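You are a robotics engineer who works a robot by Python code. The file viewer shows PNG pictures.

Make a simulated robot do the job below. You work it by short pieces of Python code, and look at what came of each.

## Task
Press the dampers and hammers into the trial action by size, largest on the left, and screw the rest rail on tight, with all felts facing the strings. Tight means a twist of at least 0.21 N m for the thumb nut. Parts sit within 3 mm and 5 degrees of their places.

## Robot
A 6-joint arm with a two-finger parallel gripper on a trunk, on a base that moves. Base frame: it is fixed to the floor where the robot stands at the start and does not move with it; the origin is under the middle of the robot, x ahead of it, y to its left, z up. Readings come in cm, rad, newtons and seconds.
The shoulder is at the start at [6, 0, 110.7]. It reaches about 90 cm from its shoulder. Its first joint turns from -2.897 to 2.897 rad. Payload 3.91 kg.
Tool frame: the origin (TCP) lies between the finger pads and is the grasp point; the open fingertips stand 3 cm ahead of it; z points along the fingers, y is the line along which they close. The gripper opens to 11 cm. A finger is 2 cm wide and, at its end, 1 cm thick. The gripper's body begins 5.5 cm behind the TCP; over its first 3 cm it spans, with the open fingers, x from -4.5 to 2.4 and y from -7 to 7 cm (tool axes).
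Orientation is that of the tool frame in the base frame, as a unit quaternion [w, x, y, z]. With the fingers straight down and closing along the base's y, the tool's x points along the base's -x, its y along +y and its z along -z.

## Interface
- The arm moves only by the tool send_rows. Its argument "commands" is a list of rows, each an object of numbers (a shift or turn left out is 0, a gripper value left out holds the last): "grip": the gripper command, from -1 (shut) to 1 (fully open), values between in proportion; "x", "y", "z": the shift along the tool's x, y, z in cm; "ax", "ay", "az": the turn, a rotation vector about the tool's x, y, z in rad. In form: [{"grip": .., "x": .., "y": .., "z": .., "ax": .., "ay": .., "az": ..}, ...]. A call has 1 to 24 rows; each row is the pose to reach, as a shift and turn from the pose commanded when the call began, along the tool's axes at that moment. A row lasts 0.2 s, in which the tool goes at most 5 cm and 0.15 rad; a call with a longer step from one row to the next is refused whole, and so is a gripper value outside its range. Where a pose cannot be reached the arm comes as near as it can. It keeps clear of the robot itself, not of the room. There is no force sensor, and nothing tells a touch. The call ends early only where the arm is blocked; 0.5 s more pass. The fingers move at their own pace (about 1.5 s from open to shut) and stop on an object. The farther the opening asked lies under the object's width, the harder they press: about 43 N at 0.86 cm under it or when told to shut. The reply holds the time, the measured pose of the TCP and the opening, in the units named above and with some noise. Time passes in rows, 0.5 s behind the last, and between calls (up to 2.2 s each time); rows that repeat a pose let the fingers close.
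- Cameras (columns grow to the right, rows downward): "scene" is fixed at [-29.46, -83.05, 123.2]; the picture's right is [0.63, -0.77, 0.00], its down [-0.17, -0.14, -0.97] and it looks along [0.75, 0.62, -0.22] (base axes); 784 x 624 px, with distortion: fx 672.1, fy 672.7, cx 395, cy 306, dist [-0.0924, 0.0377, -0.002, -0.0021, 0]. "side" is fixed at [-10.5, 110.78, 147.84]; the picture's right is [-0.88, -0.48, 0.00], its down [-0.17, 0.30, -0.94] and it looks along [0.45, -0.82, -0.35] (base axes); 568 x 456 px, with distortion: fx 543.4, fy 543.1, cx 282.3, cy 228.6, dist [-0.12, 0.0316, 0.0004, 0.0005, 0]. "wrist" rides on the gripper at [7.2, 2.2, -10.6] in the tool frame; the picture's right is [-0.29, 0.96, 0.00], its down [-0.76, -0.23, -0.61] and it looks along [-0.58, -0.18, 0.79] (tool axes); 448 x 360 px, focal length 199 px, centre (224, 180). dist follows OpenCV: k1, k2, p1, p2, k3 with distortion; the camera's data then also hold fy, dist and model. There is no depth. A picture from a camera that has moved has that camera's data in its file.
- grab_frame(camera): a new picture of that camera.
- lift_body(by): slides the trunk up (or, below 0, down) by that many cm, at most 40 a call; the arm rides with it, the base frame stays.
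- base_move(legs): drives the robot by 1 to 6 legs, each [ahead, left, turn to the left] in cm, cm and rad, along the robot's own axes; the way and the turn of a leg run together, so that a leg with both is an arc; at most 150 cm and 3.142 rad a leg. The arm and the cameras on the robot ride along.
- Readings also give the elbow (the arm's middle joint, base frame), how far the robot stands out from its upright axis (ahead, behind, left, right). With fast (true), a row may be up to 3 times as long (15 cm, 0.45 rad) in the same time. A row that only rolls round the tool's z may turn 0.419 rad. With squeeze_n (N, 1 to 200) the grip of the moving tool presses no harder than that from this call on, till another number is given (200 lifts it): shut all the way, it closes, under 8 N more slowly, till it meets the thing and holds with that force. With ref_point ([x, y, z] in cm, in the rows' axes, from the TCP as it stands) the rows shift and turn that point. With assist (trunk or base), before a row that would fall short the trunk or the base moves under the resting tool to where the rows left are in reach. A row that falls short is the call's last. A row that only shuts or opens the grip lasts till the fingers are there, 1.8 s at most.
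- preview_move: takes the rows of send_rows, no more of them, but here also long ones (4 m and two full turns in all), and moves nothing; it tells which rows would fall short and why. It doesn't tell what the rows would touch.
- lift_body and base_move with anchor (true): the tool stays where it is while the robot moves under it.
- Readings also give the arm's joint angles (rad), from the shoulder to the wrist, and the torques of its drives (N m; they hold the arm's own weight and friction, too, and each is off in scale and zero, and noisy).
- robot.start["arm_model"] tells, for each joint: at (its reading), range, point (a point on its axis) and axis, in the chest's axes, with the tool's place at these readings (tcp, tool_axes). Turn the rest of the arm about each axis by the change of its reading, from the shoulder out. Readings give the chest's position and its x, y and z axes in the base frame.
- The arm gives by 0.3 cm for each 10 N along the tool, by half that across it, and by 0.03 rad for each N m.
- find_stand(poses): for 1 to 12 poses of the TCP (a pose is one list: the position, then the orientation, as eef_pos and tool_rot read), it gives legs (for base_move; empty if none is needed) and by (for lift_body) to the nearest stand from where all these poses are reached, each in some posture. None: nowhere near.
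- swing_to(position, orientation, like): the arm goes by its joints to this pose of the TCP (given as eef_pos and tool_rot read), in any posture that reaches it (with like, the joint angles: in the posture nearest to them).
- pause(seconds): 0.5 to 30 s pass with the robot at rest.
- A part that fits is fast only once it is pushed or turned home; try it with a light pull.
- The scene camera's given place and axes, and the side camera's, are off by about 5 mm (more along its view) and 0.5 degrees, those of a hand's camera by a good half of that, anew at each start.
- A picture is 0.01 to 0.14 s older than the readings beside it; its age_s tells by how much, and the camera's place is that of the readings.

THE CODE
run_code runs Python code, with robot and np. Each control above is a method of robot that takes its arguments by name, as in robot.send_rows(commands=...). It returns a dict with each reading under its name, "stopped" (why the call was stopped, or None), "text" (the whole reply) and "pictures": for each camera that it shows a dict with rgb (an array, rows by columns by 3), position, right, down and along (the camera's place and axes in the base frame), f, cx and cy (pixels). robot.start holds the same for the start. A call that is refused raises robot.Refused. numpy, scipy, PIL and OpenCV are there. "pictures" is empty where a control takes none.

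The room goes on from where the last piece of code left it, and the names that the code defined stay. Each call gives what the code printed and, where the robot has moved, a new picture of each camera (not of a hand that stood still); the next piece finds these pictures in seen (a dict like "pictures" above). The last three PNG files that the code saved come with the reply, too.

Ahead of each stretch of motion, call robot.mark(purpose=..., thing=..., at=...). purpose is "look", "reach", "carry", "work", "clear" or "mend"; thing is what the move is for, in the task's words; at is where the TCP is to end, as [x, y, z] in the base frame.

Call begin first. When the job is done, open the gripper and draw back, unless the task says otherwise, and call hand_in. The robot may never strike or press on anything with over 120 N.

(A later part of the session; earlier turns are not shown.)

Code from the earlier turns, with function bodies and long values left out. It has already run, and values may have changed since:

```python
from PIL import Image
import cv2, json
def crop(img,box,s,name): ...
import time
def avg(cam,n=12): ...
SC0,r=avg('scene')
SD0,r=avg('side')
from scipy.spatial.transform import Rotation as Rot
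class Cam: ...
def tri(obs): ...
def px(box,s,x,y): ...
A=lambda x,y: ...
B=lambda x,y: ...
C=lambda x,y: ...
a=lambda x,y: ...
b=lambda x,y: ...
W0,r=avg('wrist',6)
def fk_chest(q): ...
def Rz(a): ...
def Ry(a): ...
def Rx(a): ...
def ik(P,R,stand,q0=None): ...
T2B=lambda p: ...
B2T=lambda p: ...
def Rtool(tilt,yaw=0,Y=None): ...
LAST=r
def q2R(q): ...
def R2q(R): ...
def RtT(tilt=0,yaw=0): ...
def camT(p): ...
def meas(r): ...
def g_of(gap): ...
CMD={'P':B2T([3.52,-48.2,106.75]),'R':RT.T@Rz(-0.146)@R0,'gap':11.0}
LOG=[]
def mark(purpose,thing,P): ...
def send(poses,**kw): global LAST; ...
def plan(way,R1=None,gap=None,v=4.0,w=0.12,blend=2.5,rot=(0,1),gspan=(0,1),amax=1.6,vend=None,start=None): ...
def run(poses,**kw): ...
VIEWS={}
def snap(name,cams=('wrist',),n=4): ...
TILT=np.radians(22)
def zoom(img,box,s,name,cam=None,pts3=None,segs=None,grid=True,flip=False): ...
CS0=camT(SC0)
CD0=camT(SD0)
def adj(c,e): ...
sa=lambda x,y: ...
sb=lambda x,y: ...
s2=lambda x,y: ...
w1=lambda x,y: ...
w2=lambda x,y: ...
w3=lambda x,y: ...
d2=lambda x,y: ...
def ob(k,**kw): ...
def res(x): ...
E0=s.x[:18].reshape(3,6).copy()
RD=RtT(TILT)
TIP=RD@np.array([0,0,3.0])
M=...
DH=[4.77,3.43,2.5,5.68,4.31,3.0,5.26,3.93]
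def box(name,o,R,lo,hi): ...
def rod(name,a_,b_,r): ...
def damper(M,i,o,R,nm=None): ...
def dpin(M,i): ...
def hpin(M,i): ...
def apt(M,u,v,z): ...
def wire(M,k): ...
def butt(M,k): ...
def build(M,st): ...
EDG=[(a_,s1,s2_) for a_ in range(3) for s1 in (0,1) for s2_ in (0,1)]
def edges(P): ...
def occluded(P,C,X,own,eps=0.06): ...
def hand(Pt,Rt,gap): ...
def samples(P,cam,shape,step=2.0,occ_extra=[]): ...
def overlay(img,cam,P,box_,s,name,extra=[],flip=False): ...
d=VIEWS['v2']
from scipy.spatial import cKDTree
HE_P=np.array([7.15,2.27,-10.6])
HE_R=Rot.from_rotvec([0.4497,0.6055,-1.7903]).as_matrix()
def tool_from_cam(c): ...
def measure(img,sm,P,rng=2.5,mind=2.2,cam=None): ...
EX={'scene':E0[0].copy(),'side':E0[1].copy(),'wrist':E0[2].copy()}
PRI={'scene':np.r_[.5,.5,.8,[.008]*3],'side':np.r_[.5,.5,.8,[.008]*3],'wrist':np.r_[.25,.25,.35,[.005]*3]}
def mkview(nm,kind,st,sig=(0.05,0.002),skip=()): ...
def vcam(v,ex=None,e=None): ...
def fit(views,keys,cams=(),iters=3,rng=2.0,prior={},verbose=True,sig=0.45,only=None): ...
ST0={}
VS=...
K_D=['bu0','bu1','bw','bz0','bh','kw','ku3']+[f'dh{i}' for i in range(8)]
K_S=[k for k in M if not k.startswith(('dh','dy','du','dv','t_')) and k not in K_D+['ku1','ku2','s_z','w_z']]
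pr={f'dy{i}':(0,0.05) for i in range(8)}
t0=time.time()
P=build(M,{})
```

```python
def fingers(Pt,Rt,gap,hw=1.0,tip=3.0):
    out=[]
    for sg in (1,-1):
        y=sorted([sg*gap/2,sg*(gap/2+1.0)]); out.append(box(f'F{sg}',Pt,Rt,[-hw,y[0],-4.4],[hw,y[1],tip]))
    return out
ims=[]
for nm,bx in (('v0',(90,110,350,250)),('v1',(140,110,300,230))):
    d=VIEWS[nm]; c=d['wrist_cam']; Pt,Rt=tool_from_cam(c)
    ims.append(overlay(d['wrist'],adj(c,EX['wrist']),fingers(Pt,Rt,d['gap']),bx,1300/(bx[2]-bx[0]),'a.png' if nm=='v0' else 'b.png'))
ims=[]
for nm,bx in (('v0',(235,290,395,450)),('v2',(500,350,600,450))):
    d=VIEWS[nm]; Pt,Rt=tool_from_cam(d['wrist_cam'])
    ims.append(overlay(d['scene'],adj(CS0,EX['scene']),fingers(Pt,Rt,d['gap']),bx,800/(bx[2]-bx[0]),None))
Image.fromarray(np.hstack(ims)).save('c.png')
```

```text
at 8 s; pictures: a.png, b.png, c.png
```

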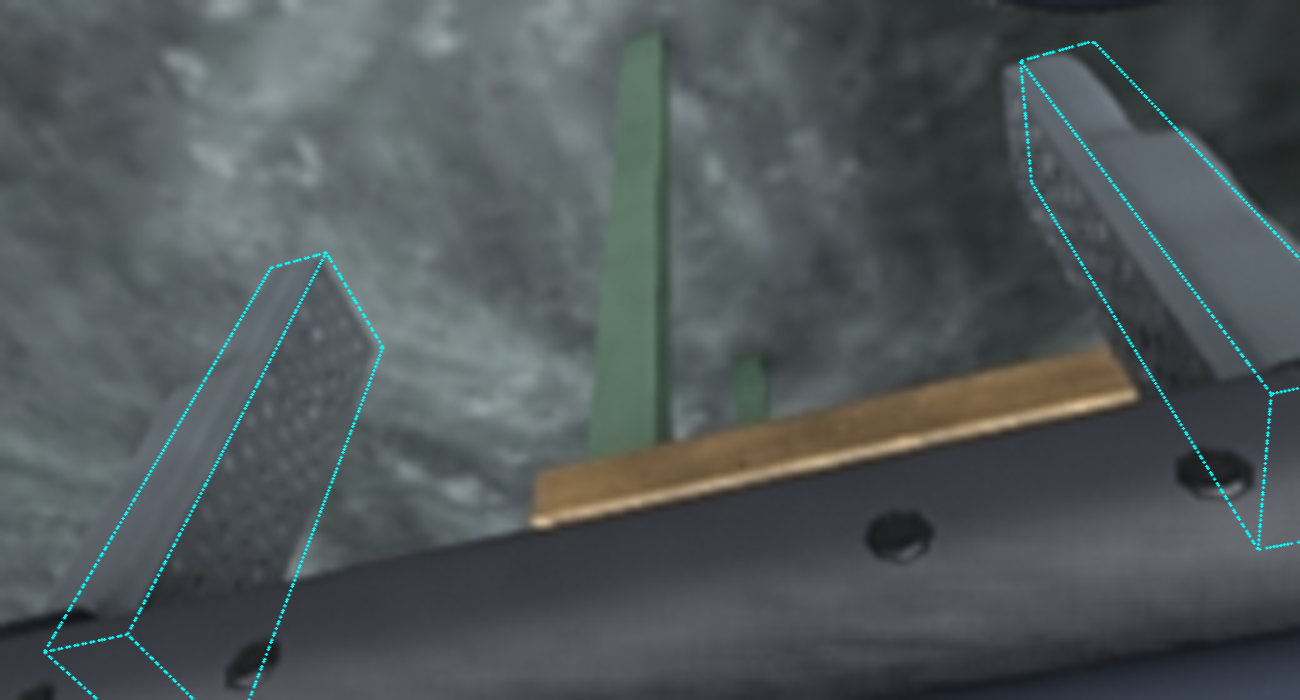

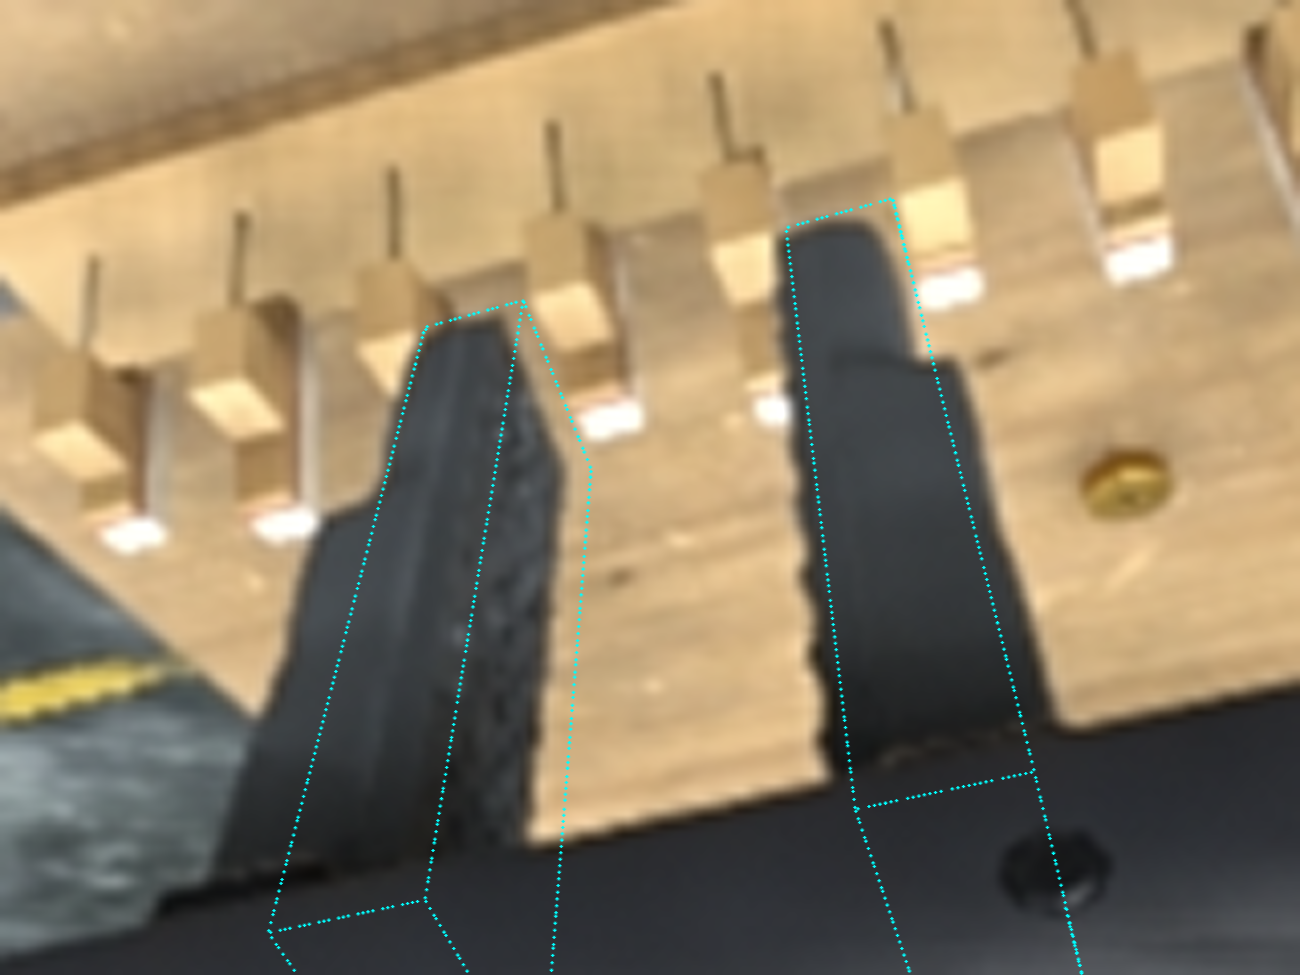

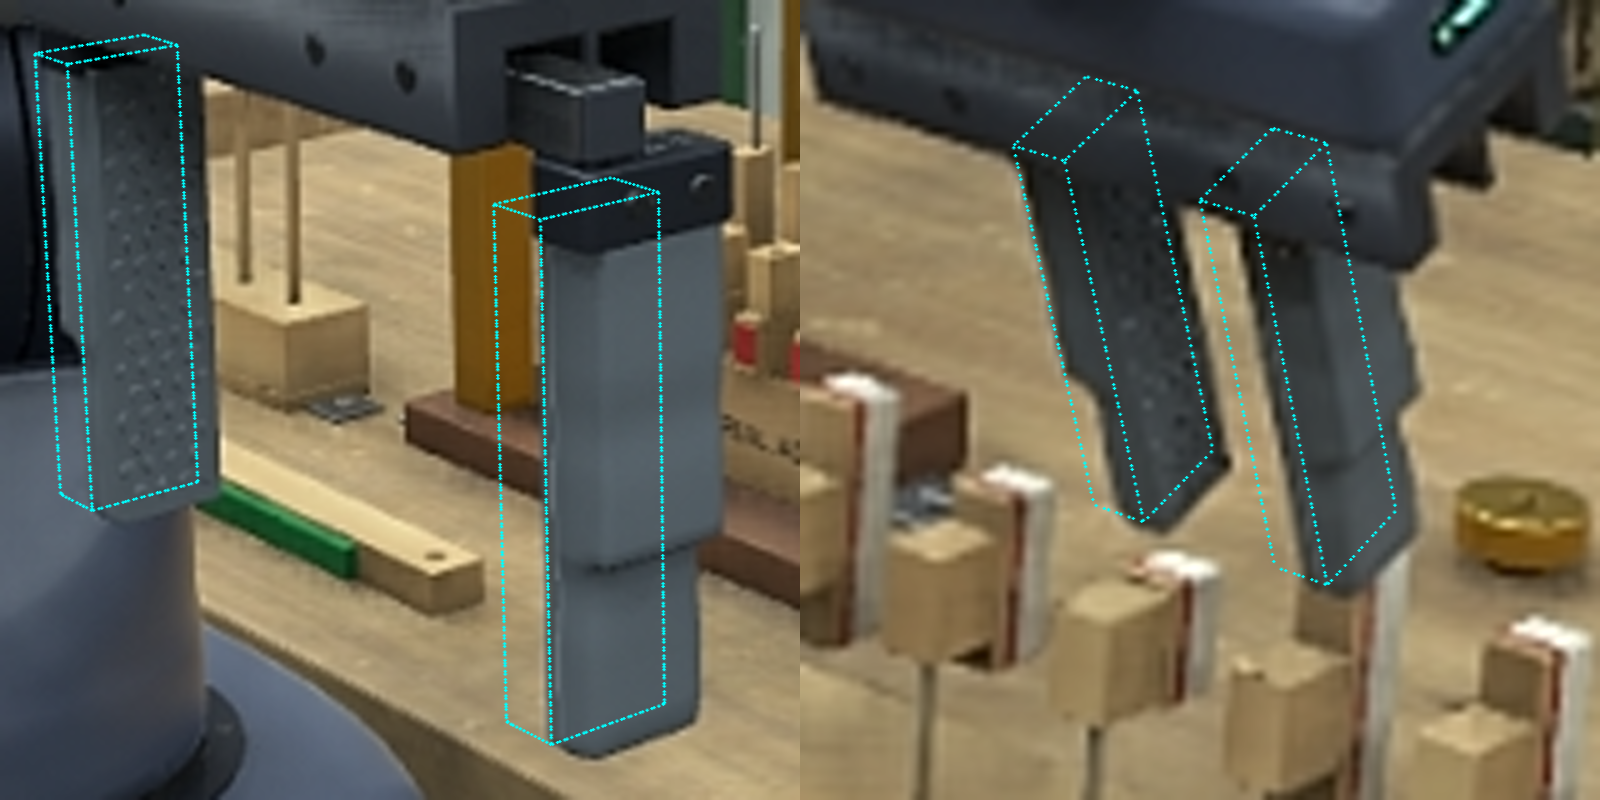

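```python
HE_P=np.array([7.17,2.2,-10.61])
M.update(fw=0.98,ft=2.97,fg=0.03)
def padfun(nm):
    d=VIEWS[nm]; Pt,Rt=tool_from_cam(d['wrist_cam']); g0=d['gap']/2
    def f(M):
        out=[box('_body',Pt,Rt,[-4.6,-6.2,-14],[2.6,6.2,-5.4])]
        for sg in (1,-1):
            g=sg*(g0+M['fg'])
            out.append(box(f'F{sg}',Pt,Rt,[-M['fw'],g,-3.5],[M['fw'],g,M['ft']]))
            y=sorted([g+sg*0.12,g+sg*0.9]); out.append(box('_f',Pt,Rt,[-M['fw']+.1,y[0],-5.5],[M['fw']-.1,y[1],M['ft']-.1]))
        return out
    return f
def padview(nm,kind):
    st={'extra':[padfun(nm)],'bare':True}; v=mkview(nm,kind,st); v['occ']=[]; v['sig']=None; return v
_build=build
def build(M,st):
    if st.get('bare'):
        P=[]
        for f in st['extra']: P+=f(M)
        return P
    return _build(M,st)
VIEWS['start']={'scene':SC0['rgb'],'scene_cam':CS0,'wrist':W0['rgb'],'wrist_cam':camT(W0),'gap':10.99}
VP=[padview(n_,'wrist') for n_ in ('start','v0','v1','v2')]+[padview(n_,'scene') for n_ in ('start','v0','v1','v2')]
# rough start: shift the mounts so that the pads fall near their edges
EX['wrist'][0]+=0.17; EX['scene'][0]-=0.45
dw=VIEWS['v2']['wrist_cam'].R[0]*0.17; ds=-CS0.R[0]*0.45; print(dw,ds)
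dd=np.array([-0.38,0.28,0])
for k in ('dr','a','hr'): M[k+'_u']+=dd[0]; M[k+'_v']+=dd[1]
EX['side'][:3]+=CD0.R@dd
EX['wrist'][0]-=0.17; EX['scene'][0]+=0.45; EX['wrist'][:3]+=VIEWS['v2']['wrist_cam'].R@dd; EX['scene'][:3]+=CS0.R@dd
print(EX)
ims=[overlay(v['img'],vcam(v),build(M,v['st']),bx,800/(bx[2]-bx[0]),None) for v,bx in ((VP[5],(235,290,395,450)),(VP[7],(500,350,600,450)))]
Image.fromarray(np.hstack(ims)).save('c.png')
v=VP[1]; overlay(v['img'],vcam(v),build(M,v['st']),(90,110,350,250),5,'a.png'); v=VP[2]; overlay(v['img'],vcam(v),build(M,v['st']),(140,110,300,230),8,'b.png');
```

```text
[0.046 0.163 0.018] [-0.333  0.303 -0.   ]
{'scene': array([0.457, 0.105, 0.076, 0.008, 0.001, 0.001]), 'side': array([-0.537, -0.108, -0.474, -0.001,  0.001,  0.   ]), 'wrist': array([ 0.032, -0.411, -0.673, -0.001, -0.004,  0.001])}
code14:104: RuntimeWarning: invalid value encountered in divide
  dirn=(B_-A_)[ei]; dirn/=np.linalg.norm(dirn,axis=1)[:,None]; tg=cam.proj(X+0.02*dirn)-uv; tg/=np.linalg.norm(tg,axis=1)[:,None]
at 8 s; pictures: c.png, a.png, b.png
```

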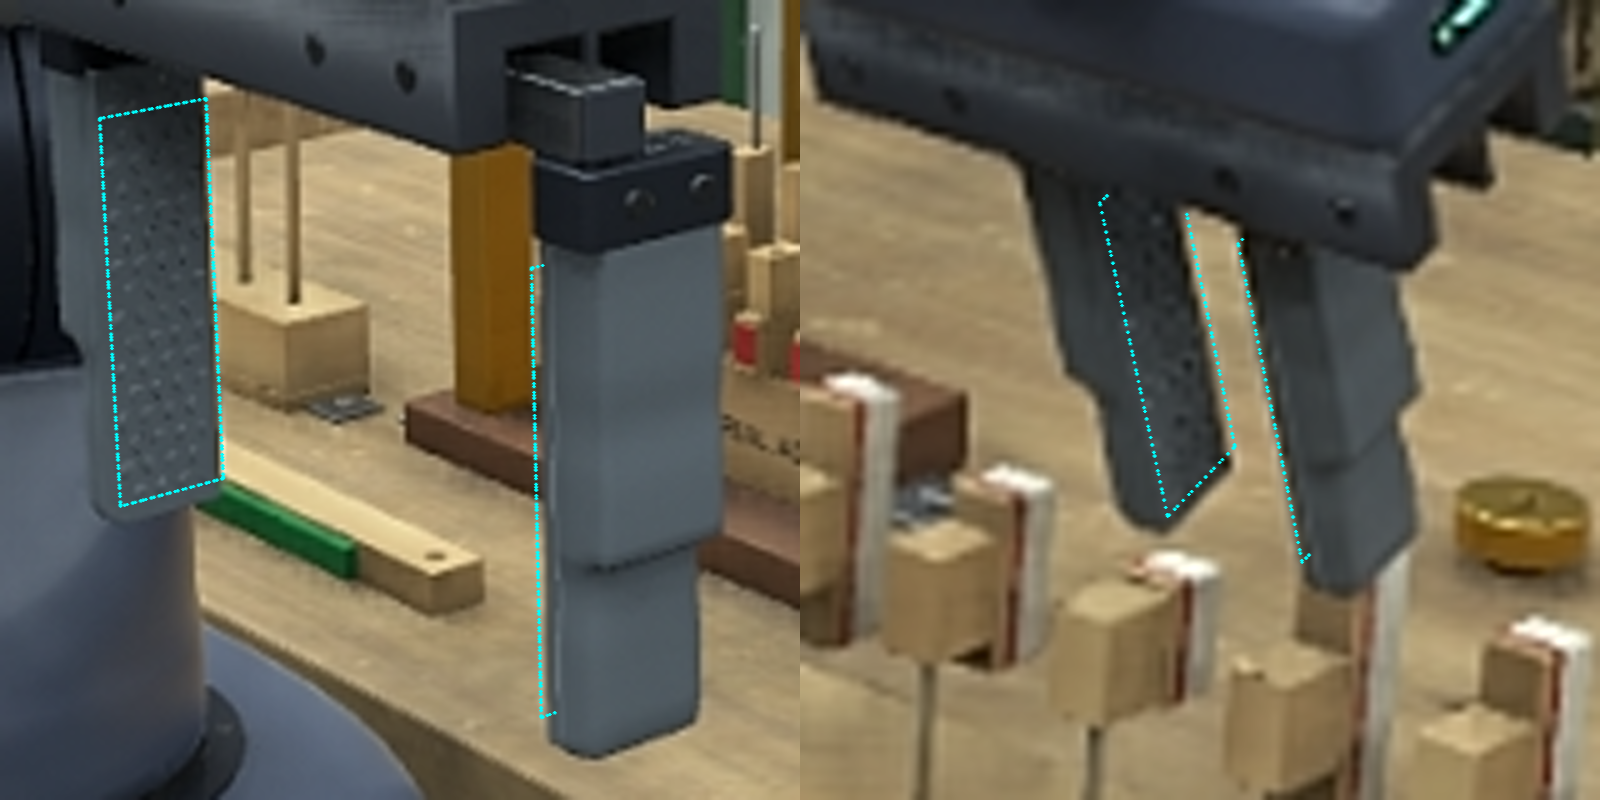

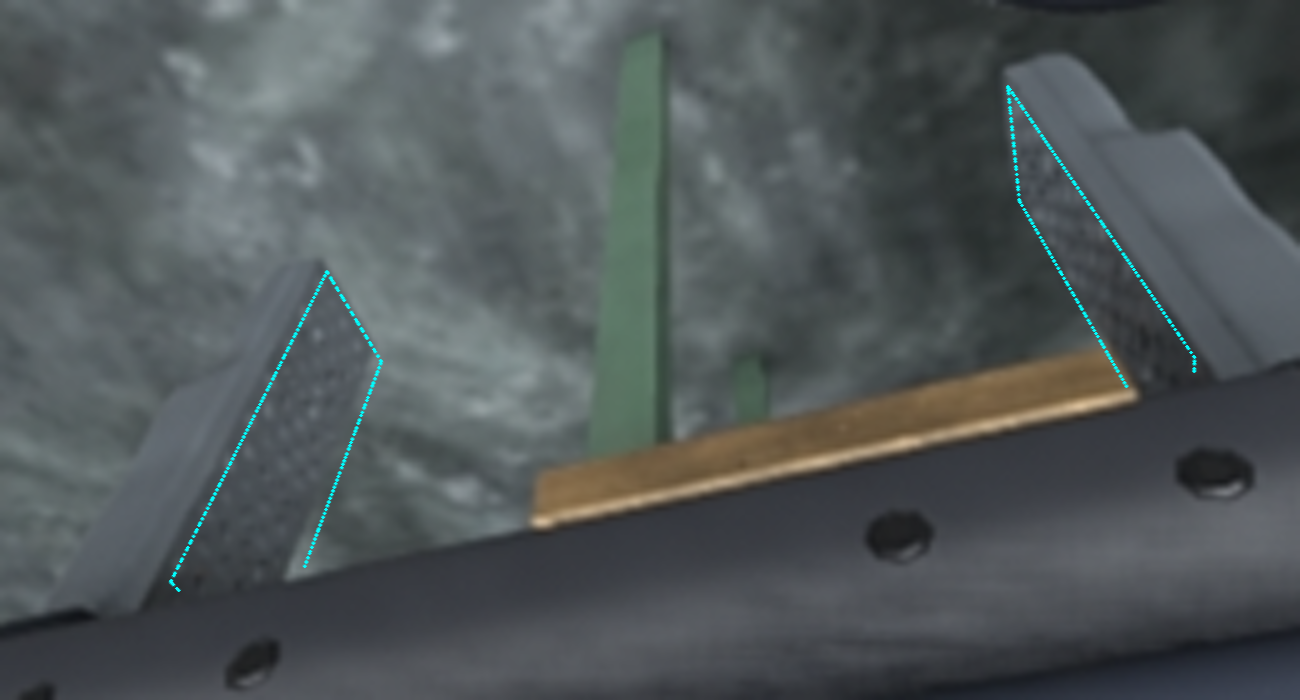

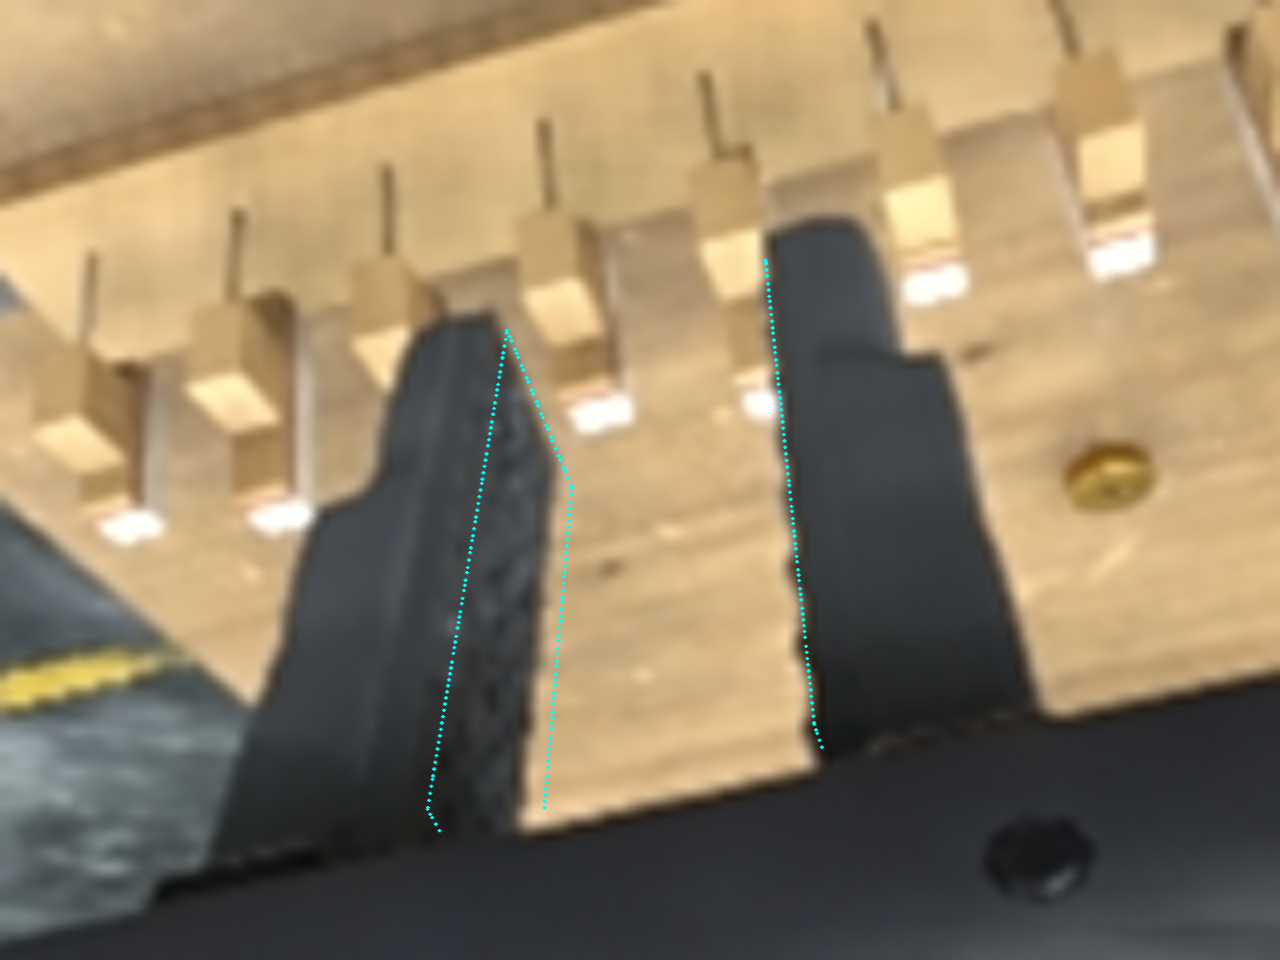

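```python
_samples_src=None
def samples(P,cam,shape,step=2.0,occ_extra=[]):
    A_,B_,own=edges(P); ei=[];tt=[]
    za=(A_-cam.C)@cam.R[2]; zb=(B_-cam.C)@cam.R[2]; seen_=set()
    for e in range(len(A_)):
        L=np.linalg.norm(B_[e]-A_[e])
        if max(za[e],zb[e])<3 or L<1e-6: continue
        key=tuple(np.r_[A_[e],B_[e]].round(6))
        if key in seen_: continue
        seen_.add(key)
        n=int(min(600,max(2,L*cam.fx/max(min(za[e],zb[e]),10)/step*1.5)))
        t=(np.arange(n)+.5)/n; X=A_[e]+t[:,None]*(B_[e]-A_[e]); q=(X-cam.C)@cam.R.T
        ok=(q[:,2]>3)&(np.abs(q[:,0])<1.3*q[:,2])&(np.abs(q[:,1])<1.1*q[:,2])
        if not ok.any(): continue
        t=t[ok]; uv=cam.proj(X[ok]); s_=np.r_[0,np.cumsum(np.linalg.norm(np.diff(uv,axis=0),axis=1))]
        _,ix=np.unique((s_/step).astype(int),return_index=True)
        ei+=[e]*len(ix); tt+=list(t[ix])
    ei=np.array(ei,int); tt=np.array(tt); X=A_[ei]+tt[:,None]*(B_[ei]-A_[ei]); uv=cam.proj(X)
    ok=(uv[:,0]>4)&(uv[:,0]<shape[1]-5)&(uv[:,1]>4)&(uv[:,1]<shape[0]-5)
    ei,tt,X,uv=ei[ok],tt[ok],X[ok],uv[ok]
    ok=~occluded(P+occ_extra,cam.C,X,own[ei]); ei,tt,X,uv=ei[ok],tt[ok],X[ok],uv[ok]
    dirn=(B_-A_)[ei]; dirn/=np.linalg.norm(dirn,axis=1)[:,None]; tg=cam.proj(X+0.02*dirn)-uv; tg/=np.linalg.norm(tg,axis=1)[:,None]
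    return dict(e=ei,t=tt,X=X,uv=uv,tg=tg,n=np.c_[-tg[:,1],tg[:,0]],own=own[ei])
def shift_world(dd):
    for k in ('dr','a','hr'): M[k+'_u']+=dd[0]; M[k+'_v']+=dd[1]
    for k in ('zt','dr_z','bz0','ab_z','p_z','s_z','m_z','w_z','l_z','b_z','pl_z','bar_z0','bar_z1','hr_z'): M[k]+=dd[2]
    EX['side'][:3]+=CD0.R@dd; EX['wrist'][:3]+=VIEWS['v2']['wrist_cam'].R@dd; EX['scene'][:3]+=CS0.R@dd
shift_world(np.array([0.05,0.03,0.25])); M.update(fw=0.92,fg=0.07,ft=3.0)
for v in VS[:2]: v['skip']=tuple(v['skip'])+('lever','butt')
for v in VS[2:]: v['skip']=('lever','butt')
pr.update(fw=(0.95,0.05),ft=(3.0,0.05),fg=(0.05,0.05))
K_S=[k for k in K_S if k not in('l_hu','l_hv','b_hu','b_hv','b_u','b_z','l_z')]
fit(VS+VP,K_S+K_D+['fw','ft','fg'],('scene','side','wrist'),iters=6,rng=[3,2.5,2,2,1.5,1.5],prior=pr)
ims=[overlay(v['img'],vcam(v),build(M,v['st']),bx,800/(bx[2]-bx[0]),None) for v,bx in ((VP[5],(235,290,395,450)),(VP[7],(500,350,600,450)))]
Image.fromarray(np.hstack(ims)).save('c.png')
v=VP[1]; overlay(v['img'],vcam(v),build(M,v['st']),(90,110,350,250),5,'a.png'); v=VP[2]; overlay(v['img'],vcam(v),build(M,v['st']),(140,110,300,230),8,'b.png');
```

```text
zt=79.902(0.054)  yaw=-0.001(0.001)  dr_u=-1.081(0.046)  dr_v=-38.764(0.027)  dr_sp=3.609(0.004)  dr_z=81.230(0.053)  dr_f=-2.025(0.019)  dr_b=3.570(0.028)  dr_hl=14.819(0.016)  dr_yaw=-0.001(0.001)  a_u=0.862(0.059)  a_v=-0.112(0.059)  ab_f=-2.343(0.022)  ab_b=14.557(0.045)  ab_hw=18.080(0.031)  ab_z=81.557(0.054)  p_v=15.124(0.026)  p_h=1.074(0.007)  p_z=94.681(0.051)  m_f=1.410(0.044)  m_b=8.301(0.040)  m_hw=13.944(0.035)  m_z=85.929(0.056)  sp=3.016(0.008)  w_u=9.206(0.025)  pl_f=12.734(0.030)  pl_b=13.842(0.040)  pl_hw=12.907(0.027)  pl_z=104.350(0.300)  bar_f=12.173(0.205)  bar_z0=103.080(0.073)  bar_z1=103.800(0.300)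  bar_hw=12.200(0.300)  hr_u=-0.765(0.079)  hr_v=38.482(0.105)  hr_sp=3.606(0.010)  hr_z=83.660(0.059)  hr_f=-2.198(0.037)  hr_b=1.848(0.050)  hr_hl=14.903(0.047)  hr_yaw=0.000(0.001)  bu0=-0.639(0.014)  bu1=1.144(0.016)  bw=0.599(0.004)  bz0=84.468(0.051)  bh=1.963(0.014)  kw=0.558(0.006)  ku3=2.668(0.018)  dh0=4.777(0.032)  dh1=3.220(0.039)  dh2=2.193(0.051)  dh3=5.772(0.041)  dh4=4.186(0.054)  dh5=2.688(0.038)  dh6=5.230(0.037)  dh7=3.696(0.037)  fw=0.980(0.006)  ft=3.022(0.040)  fg=0.089(0.008)
scene [0.2886, -0.2766, 0.3275, 0.0084, -0.0014, -0.0002] [0.0335, 0.0524, 0.0274, 0.0005, 0.0005, 0.0005]
side [-0.9599, -0.3668, -0.1805, -0.0015, -0.0011, 0.0003] [0.275, 0.28, 0.2647, 0.0018, 0.0016, 0.0019]
wrist [0.1546, -0.1738, -0.7929, -0.0009, -0.0027, -0.0002] [0.0194, 0.0366, 0.0423, 0.0017, 0.0013, 0.0013]
s0 scene 1825 mad 0.15 
s0 side 727 mad 0.123 
v1 wrist 876 mad 0.123 [0.0021, 0.016, 0.0348, -0.0003, -0.0005, -0.0]
v2 wrist 1203 mad 0.131 [0.0026, -0.0076, -0.0368, -0.0001, 0.0002, 0.0001]
start wrist 79 mad 0.103 
v0 wrist 75 mad 0.12 
v1 wrist 39 mad 0.129 
v2 wrist 39 mad 0.165 
start scene 143 mad 0.183 
v0 scene 105 mad 0.158 
v1 scene 38 mad 0.106 
v2 scene 19 mad 0.228
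at 8 s; pictures: c.png, a.png, b.png
```

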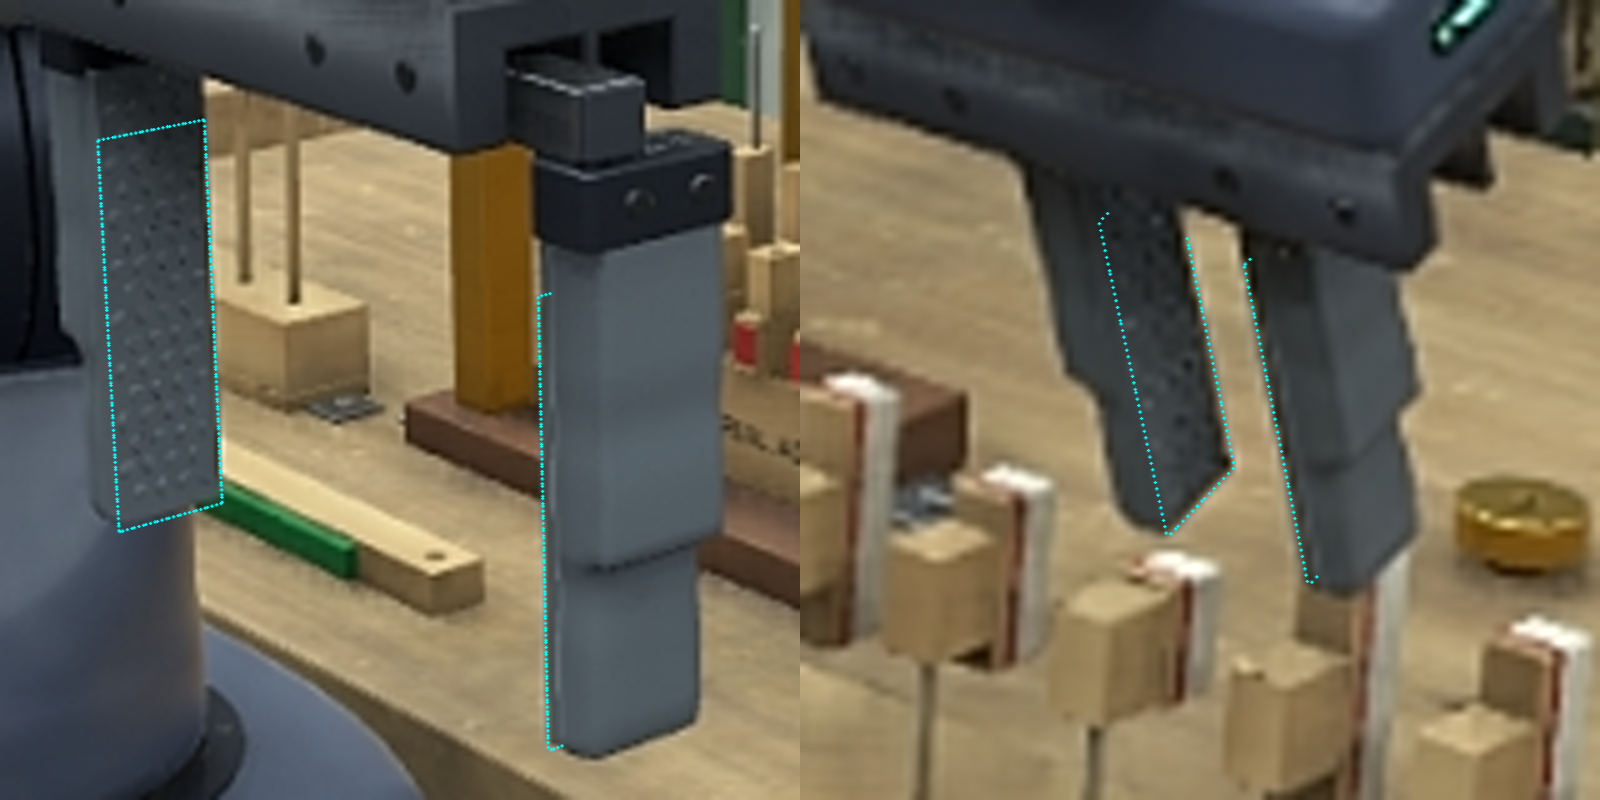

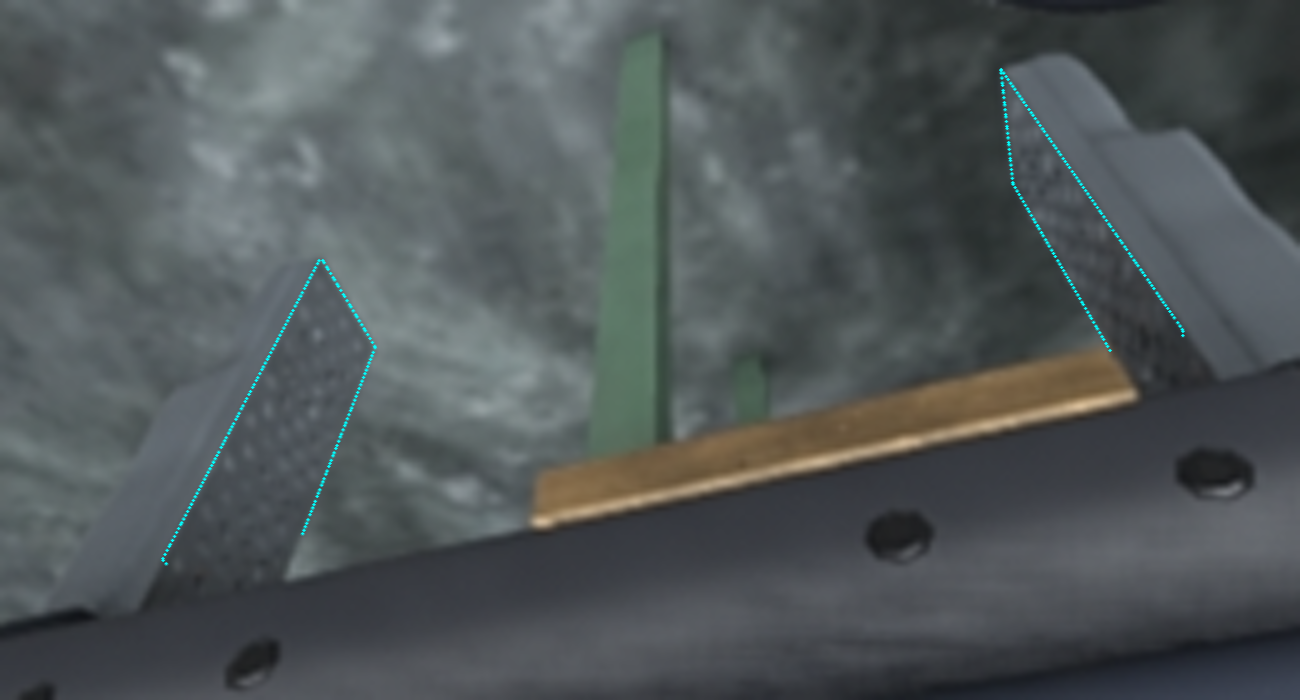

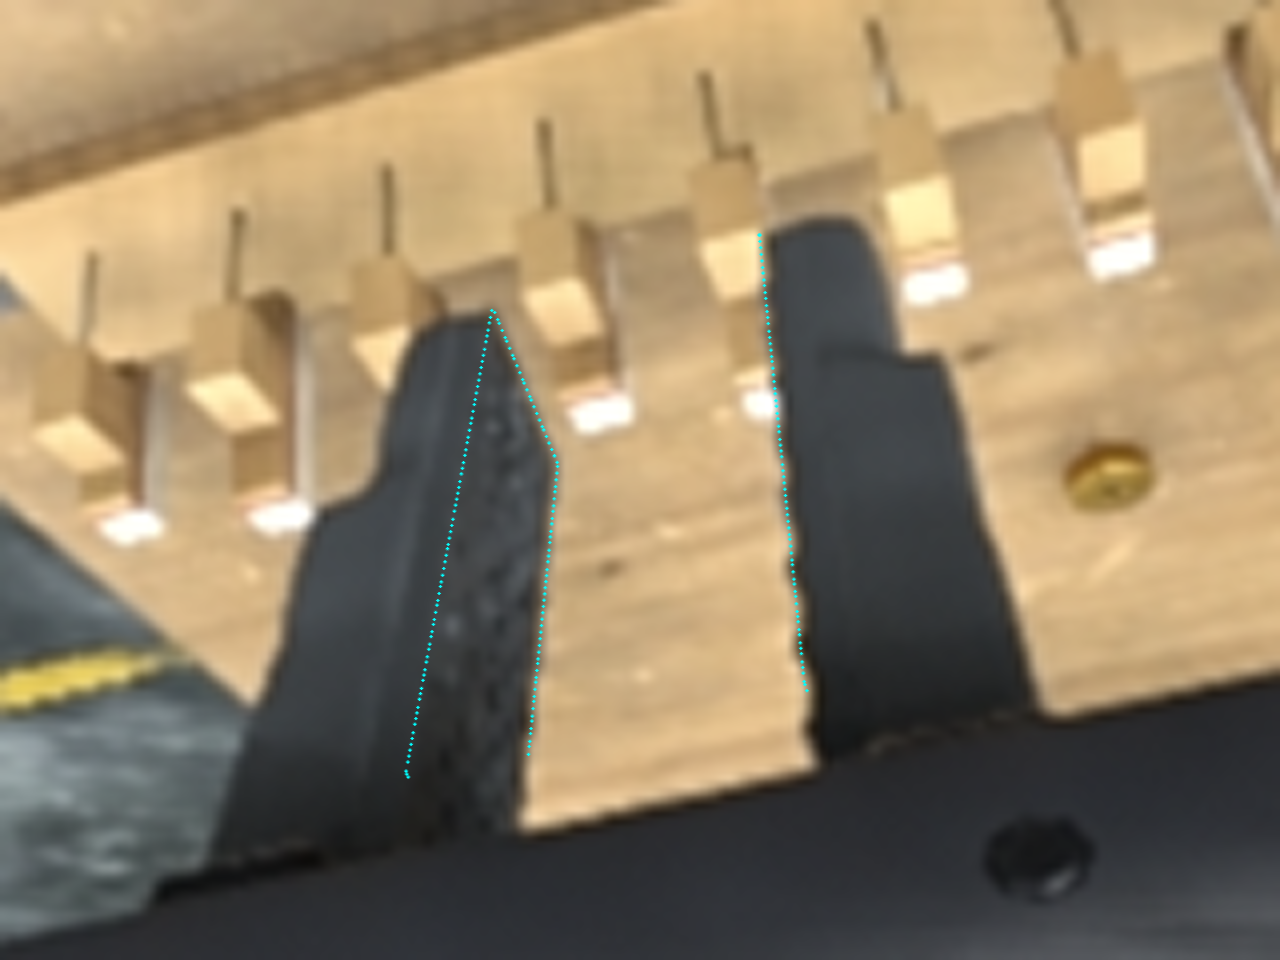

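```python
def actual(r=None):
    r=LAST if r is None else r
    return tool_from_cam(camT(r['pictures']['wrist']))
def err(show=True):
    Pa,Ra=actual(); e=Pa-CMD['P']; w=Rot.from_matrix(Ra@CMD['R'].T).as_rotvec()
    if show: print('   act-cmd',e,'rot',w.round(4).tolist(),'tip',Pa+Ra@[0,0,3]-CMD['P']-CMD['R']@[0,0,3])
    return e,w
e,w=err()
for nm in ('v0','v1','v2'):
    d=VIEWS[nm]; Pa,Ra=tool_from_cam(d['wrist_cam']); print(nm,Pa-d['cmd'][0],Rot.from_matrix(Ra@d['cmd'][1].T).as_rotvec().round(4).tolist(),d['meas'][0]-Pa)
ORDER=[3,6,0,4,7,1,5,2]
GOFF=np.array([0.35,0,0.1])
def dgrasp(i): return dpin(M,i)+[0,0,M['bz0']]+GOFF-TIP
Pg=dgrasp(3); print(Pg)
Rc=Rot.from_rotvec(-w).as_matrix()@RD
mark('reach','largest damper',Pg)
r=run(plan([Pg-e],Rc,v=2.0,amax=1.0)); err()
d=snap('g0',('wrist','scene')); zoom(d['wrist'],(130,60,330,220),6,'a.png'); zoom(d['scene'],(510,380,620,480),9,'b.png');
```

```text
Traceback (most recent call last):
  File "code19", line 9, in <module>
    e,w=err()
        ~~~^^
  File "code19", line 6, in err
    Pa,Ra=actual(); e=Pa-CMD['P']; w=Rot.from_matrix(Ra@CMD['R'].T).as_rotvec()
          ~~~~~~^^
  File "code19", line 4, in actual
    return tool_from_cam(camT(r['pictures']['wrist']))
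                              ~~~~~~~~~~~~~^^^^^^^^^
KeyError: 'wrist'
at 8 s; pictures: none, as the robot has not moved
```

```python
def actual():
    return tool_from_cam(camT(robot.grab_frame(camera='wrist')['pictures']['wrist']))
ERRS=[]
def err(show=True):
    Pa,Ra=actual(); e=Pa-CMD['P']; w=Rot.from_matrix(Ra@CMD['R'].T).as_rotvec()
    ERRS.append((LAST['t'],CMD['P'].copy(),e,w,LAST['joint angles']))
    if show: print('   act-cmd',e,'rot',w.round(4).tolist(),'tip',Pa+Ra@[0,0,3]-CMD['P']-CMD['R']@[0,0,3])
    return e,w
e,w=err()
for nm in ('v0','v1','v2'):
    d=VIEWS[nm]; Pa,Ra=tool_from_cam(d['wrist_cam']); print(nm,Pa-d['cmd'][0],Rot.from_matrix(Ra@d['cmd'][1].T).as_rotvec().round(4).tolist(),d['meas'][0]-Pa)
ORDER=[3,6,0,4,7,1,5,2]
GOFF=np.array([0.35,0,0.1])
def dgrasp(i): return dpin(M,i)+[0,0,M['bz0']]+GOFF-TIP
Pg=dgrasp(3); print(Pg)
Rc=Rot.from_rotvec(-w).as_matrix()@RD
mark('reach','largest damper',Pg)
r=run(plan([Pg-e],Rc,v=2.0,amax=1.0)); err()
d=snap('g0',('wrist','scene')); zoom(d['wrist'],(130,60,330,220),6,'a.png'); zoom(d['scene'],(510,380,620,480),9,'b.png');
```

```text
act-cmd [0.203 0.132 0.071] rot [-0.001, 0.0027, -0.0029] tip [0.195 0.126 0.068]
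v0 [-0.04   0.159  0.072] [0.0, -0.0017, 0.0007] [ 0.038 -0.149 -0.012]
v1 [-0.021  0.097 -0.018] [-0.0007, 0.0036, -0.0033] [-0.084 -0.072 -0.062]
v2 [0.203 0.132 0.071] [-0.001, 0.0027, -0.0029] [-0.087  0.037  0.098]
[ -1.852 -36.96   87.349]
t 9.7 n 5 cmd [ -2.055 -37.091  87.279] meas-cmd [ 0.106 -0.195  0.181] rot [0.    0.001 0.   ] gap 2.57 
   act-cmd [ 0.034 -0.109  0.076] rot [0.0024, -0.0005, -0.0018] tip [ 0.036 -0.104  0.077]
at 10 s; pictures: scene, wrist, side, a.png, b.png
```

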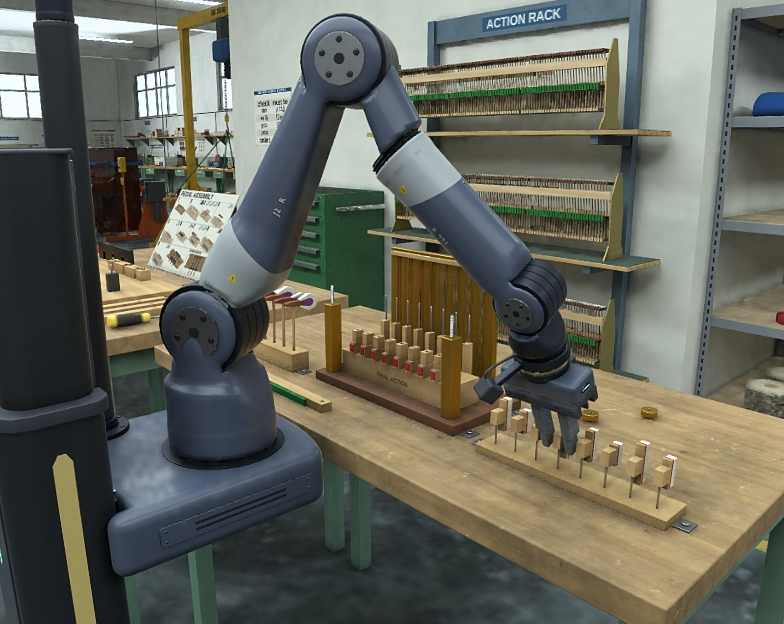

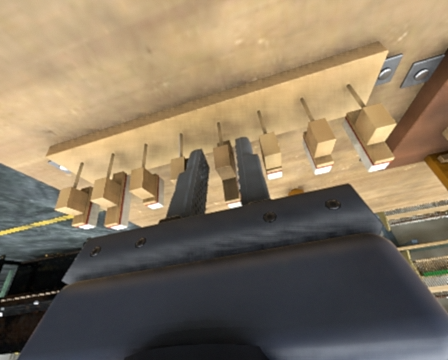

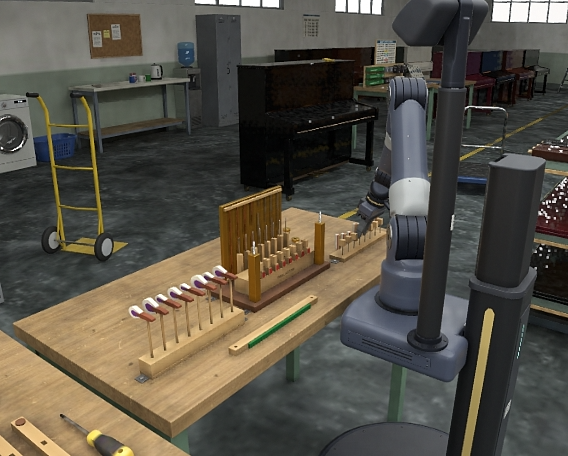

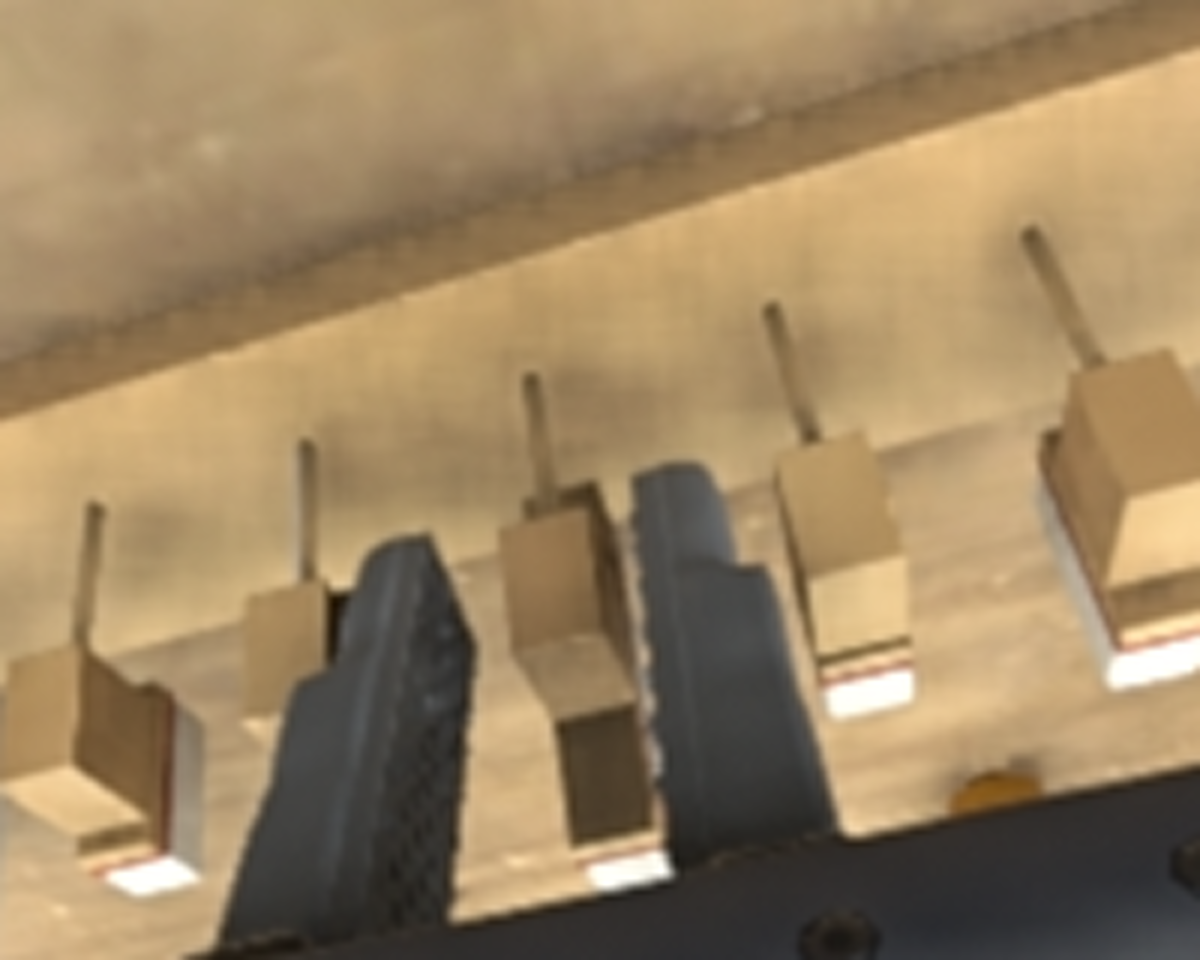

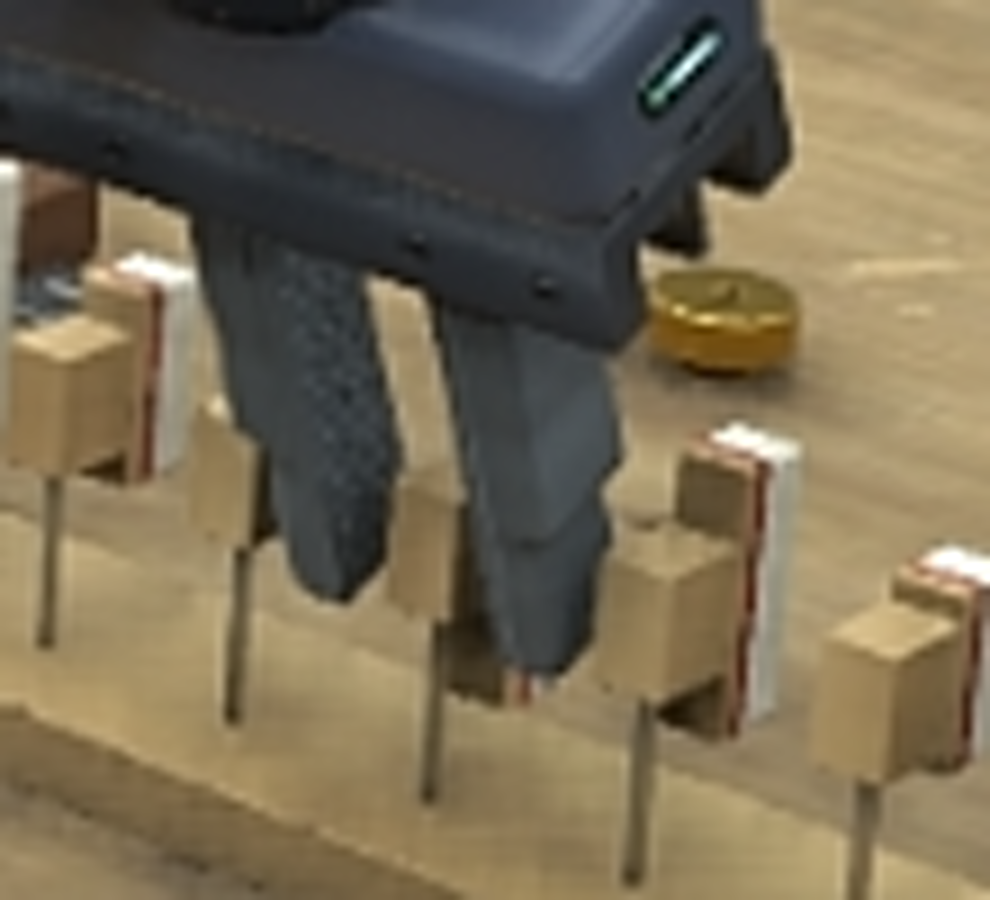

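```python
v=mkview('g0','wrist',ST0,sig=(0.2,0.005),skip=('lever','butt'))
fit([v],[],iters=3,rng=[3,2,1.2])
VS.append(v); v['sig']=np.r_[[.05]*3,[.002]*3]
fit(VS+VP,K_S+K_D+['fw','ft','fg'],('scene','side','wrist'),iters=2,rng=1.5,prior=pr)
overlay(v['img'],vcam(v),build(M,ST0),(40,20,448,230),3.5,'a.png',v['occ']);
Pa,Ra=tool_from_cam(v['cam']); print(Pa-dgrasp(3))
for l in LOG: print(l['r']['joint angles'],l['r']['joint torques'])
```

```text
g0 wrist 1183 mad 0.154 [0.103, -0.025, -0.0006, 0.0016, 0.0001, 0.0027]
zt=79.934(0.052)  yaw=-0.001(0.001)  dr_u=-1.098(0.040)  dr_v=-38.788(0.023)  dr_sp=3.608(0.003)  dr_z=81.252(0.051)  dr_f=-2.029(0.015)  dr_b=3.568(0.023)  dr_hl=14.808(0.015)  dr_yaw=-0.001(0.001)  a_u=0.837(0.055)  a_v=-0.157(0.053)  ab_f=-2.351(0.022)  ab_b=14.559(0.042)  ab_hw=18.090(0.030)  ab_z=81.583(0.052)  p_v=15.108(0.025)  p_h=1.076(0.007)  p_z=94.691(0.050)  m_f=1.405(0.044)  m_b=8.289(0.039)  m_hw=13.947(0.034)  m_z=85.953(0.054)  sp=3.013(0.008)  w_u=9.209(0.024)  pl_f=12.743(0.029)  pl_b=13.850(0.036)  pl_hw=12.894(0.026)  pl_z=104.350(0.300)  bar_f=12.125(0.204)  bar_z0=103.103(0.072)  bar_z1=103.800(0.300)  bar_hw=12.200(0.300)  hr_u=-0.787(0.076)  hr_v=38.407(0.098)  hr_sp=3.603(0.010)  hr_z=83.682(0.057)  hr_f=-2.207(0.037)  hr_b=1.838(0.050)  hr_hl=14.898(0.047)  hr_yaw=-0.000(0.001)  bu0=-0.649(0.010)  bu1=1.124(0.011)  bw=0.594(0.003)  bz0=84.478(0.049)  bh=1.977(0.009)  kw=0.553(0.005)  ku3=2.667(0.014)  dh0=4.751(0.020)  dh1=3.211(0.023)  dh2=2.167(0.036)  dh3=5.785(0.037)  dh4=4.199(0.053)  dh5=2.695(0.024)  dh6=5.249(0.029)  dh7=3.700(0.024)  fw=0.981(0.006)  ft=3.020(0.040)  fg=0.090(0.008)
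scene [0.2768, -0.2823, 0.3284, 0.0084, -0.0016, -0.0] [0.0328, 0.0512, 0.0269, 0.0005, 0.0005, 0.0005]
side [-0.8909, -0.4177, -0.0848, -0.0013, -0.001, 0.0006] [0.2705, 0.2795, 0.2593, 0.0018, 0.0016, 0.0019]
wrist [0.1594, -0.1954, -0.8022, 0.0006, -0.0024, 0.0005] [0.0175, 0.0342, 0.0417, 0.0014, 0.0011, 0.0011]
s0 scene 1831 mad 0.153 
s0 side 723 mad 0.129 
v1 wrist 880 mad 0.13 [-0.0143, 0.0131, 0.0315, -0.0008, -0.0003, -0.0006]
v2 wrist 1212 mad 0.129 [-0.0255, -0.0034, -0.0487, -0.0003, 0.0001, -0.0006]
g0 wrist 1228 mad 0.158 [0.0669, -0.0081, -0.0096, 0.001, -0.0003, 0.0019]
start wrist 80 mad 0.115 
v0 wrist 76 mad 0.133 
v1 wrist 39 mad 0.111 
v2 wrist 39 mad 0.148 
start scene 143 mad 0.189 
v0 scene 105 mad 0.152 
v1 scene 38 mad 0.145 
v2 scene 19 mad 0.183 
[-0.152 -0.215 -0.005]
[1.197, 0.243, 0.0, 1.813, 0.426, 0.984, -1.415] [0.98, -14.88, -0.77, -10.03, 0.45, 0.14, 0.12]
[0.97, 0.503, 0.0, 1.744, 0.475, 0.731, -1.299] [0.72, -21.51, -0.74, -9.08, 0.16, 0.12, 0.2]
[0.946, 0.618, 0.0, 1.754, 0.564, 0.614, -1.389] [0.23, -22.6, -0.58, -7.93, 0.11, -0.01, 0.19]
at 10 s; pictures: a.png
```

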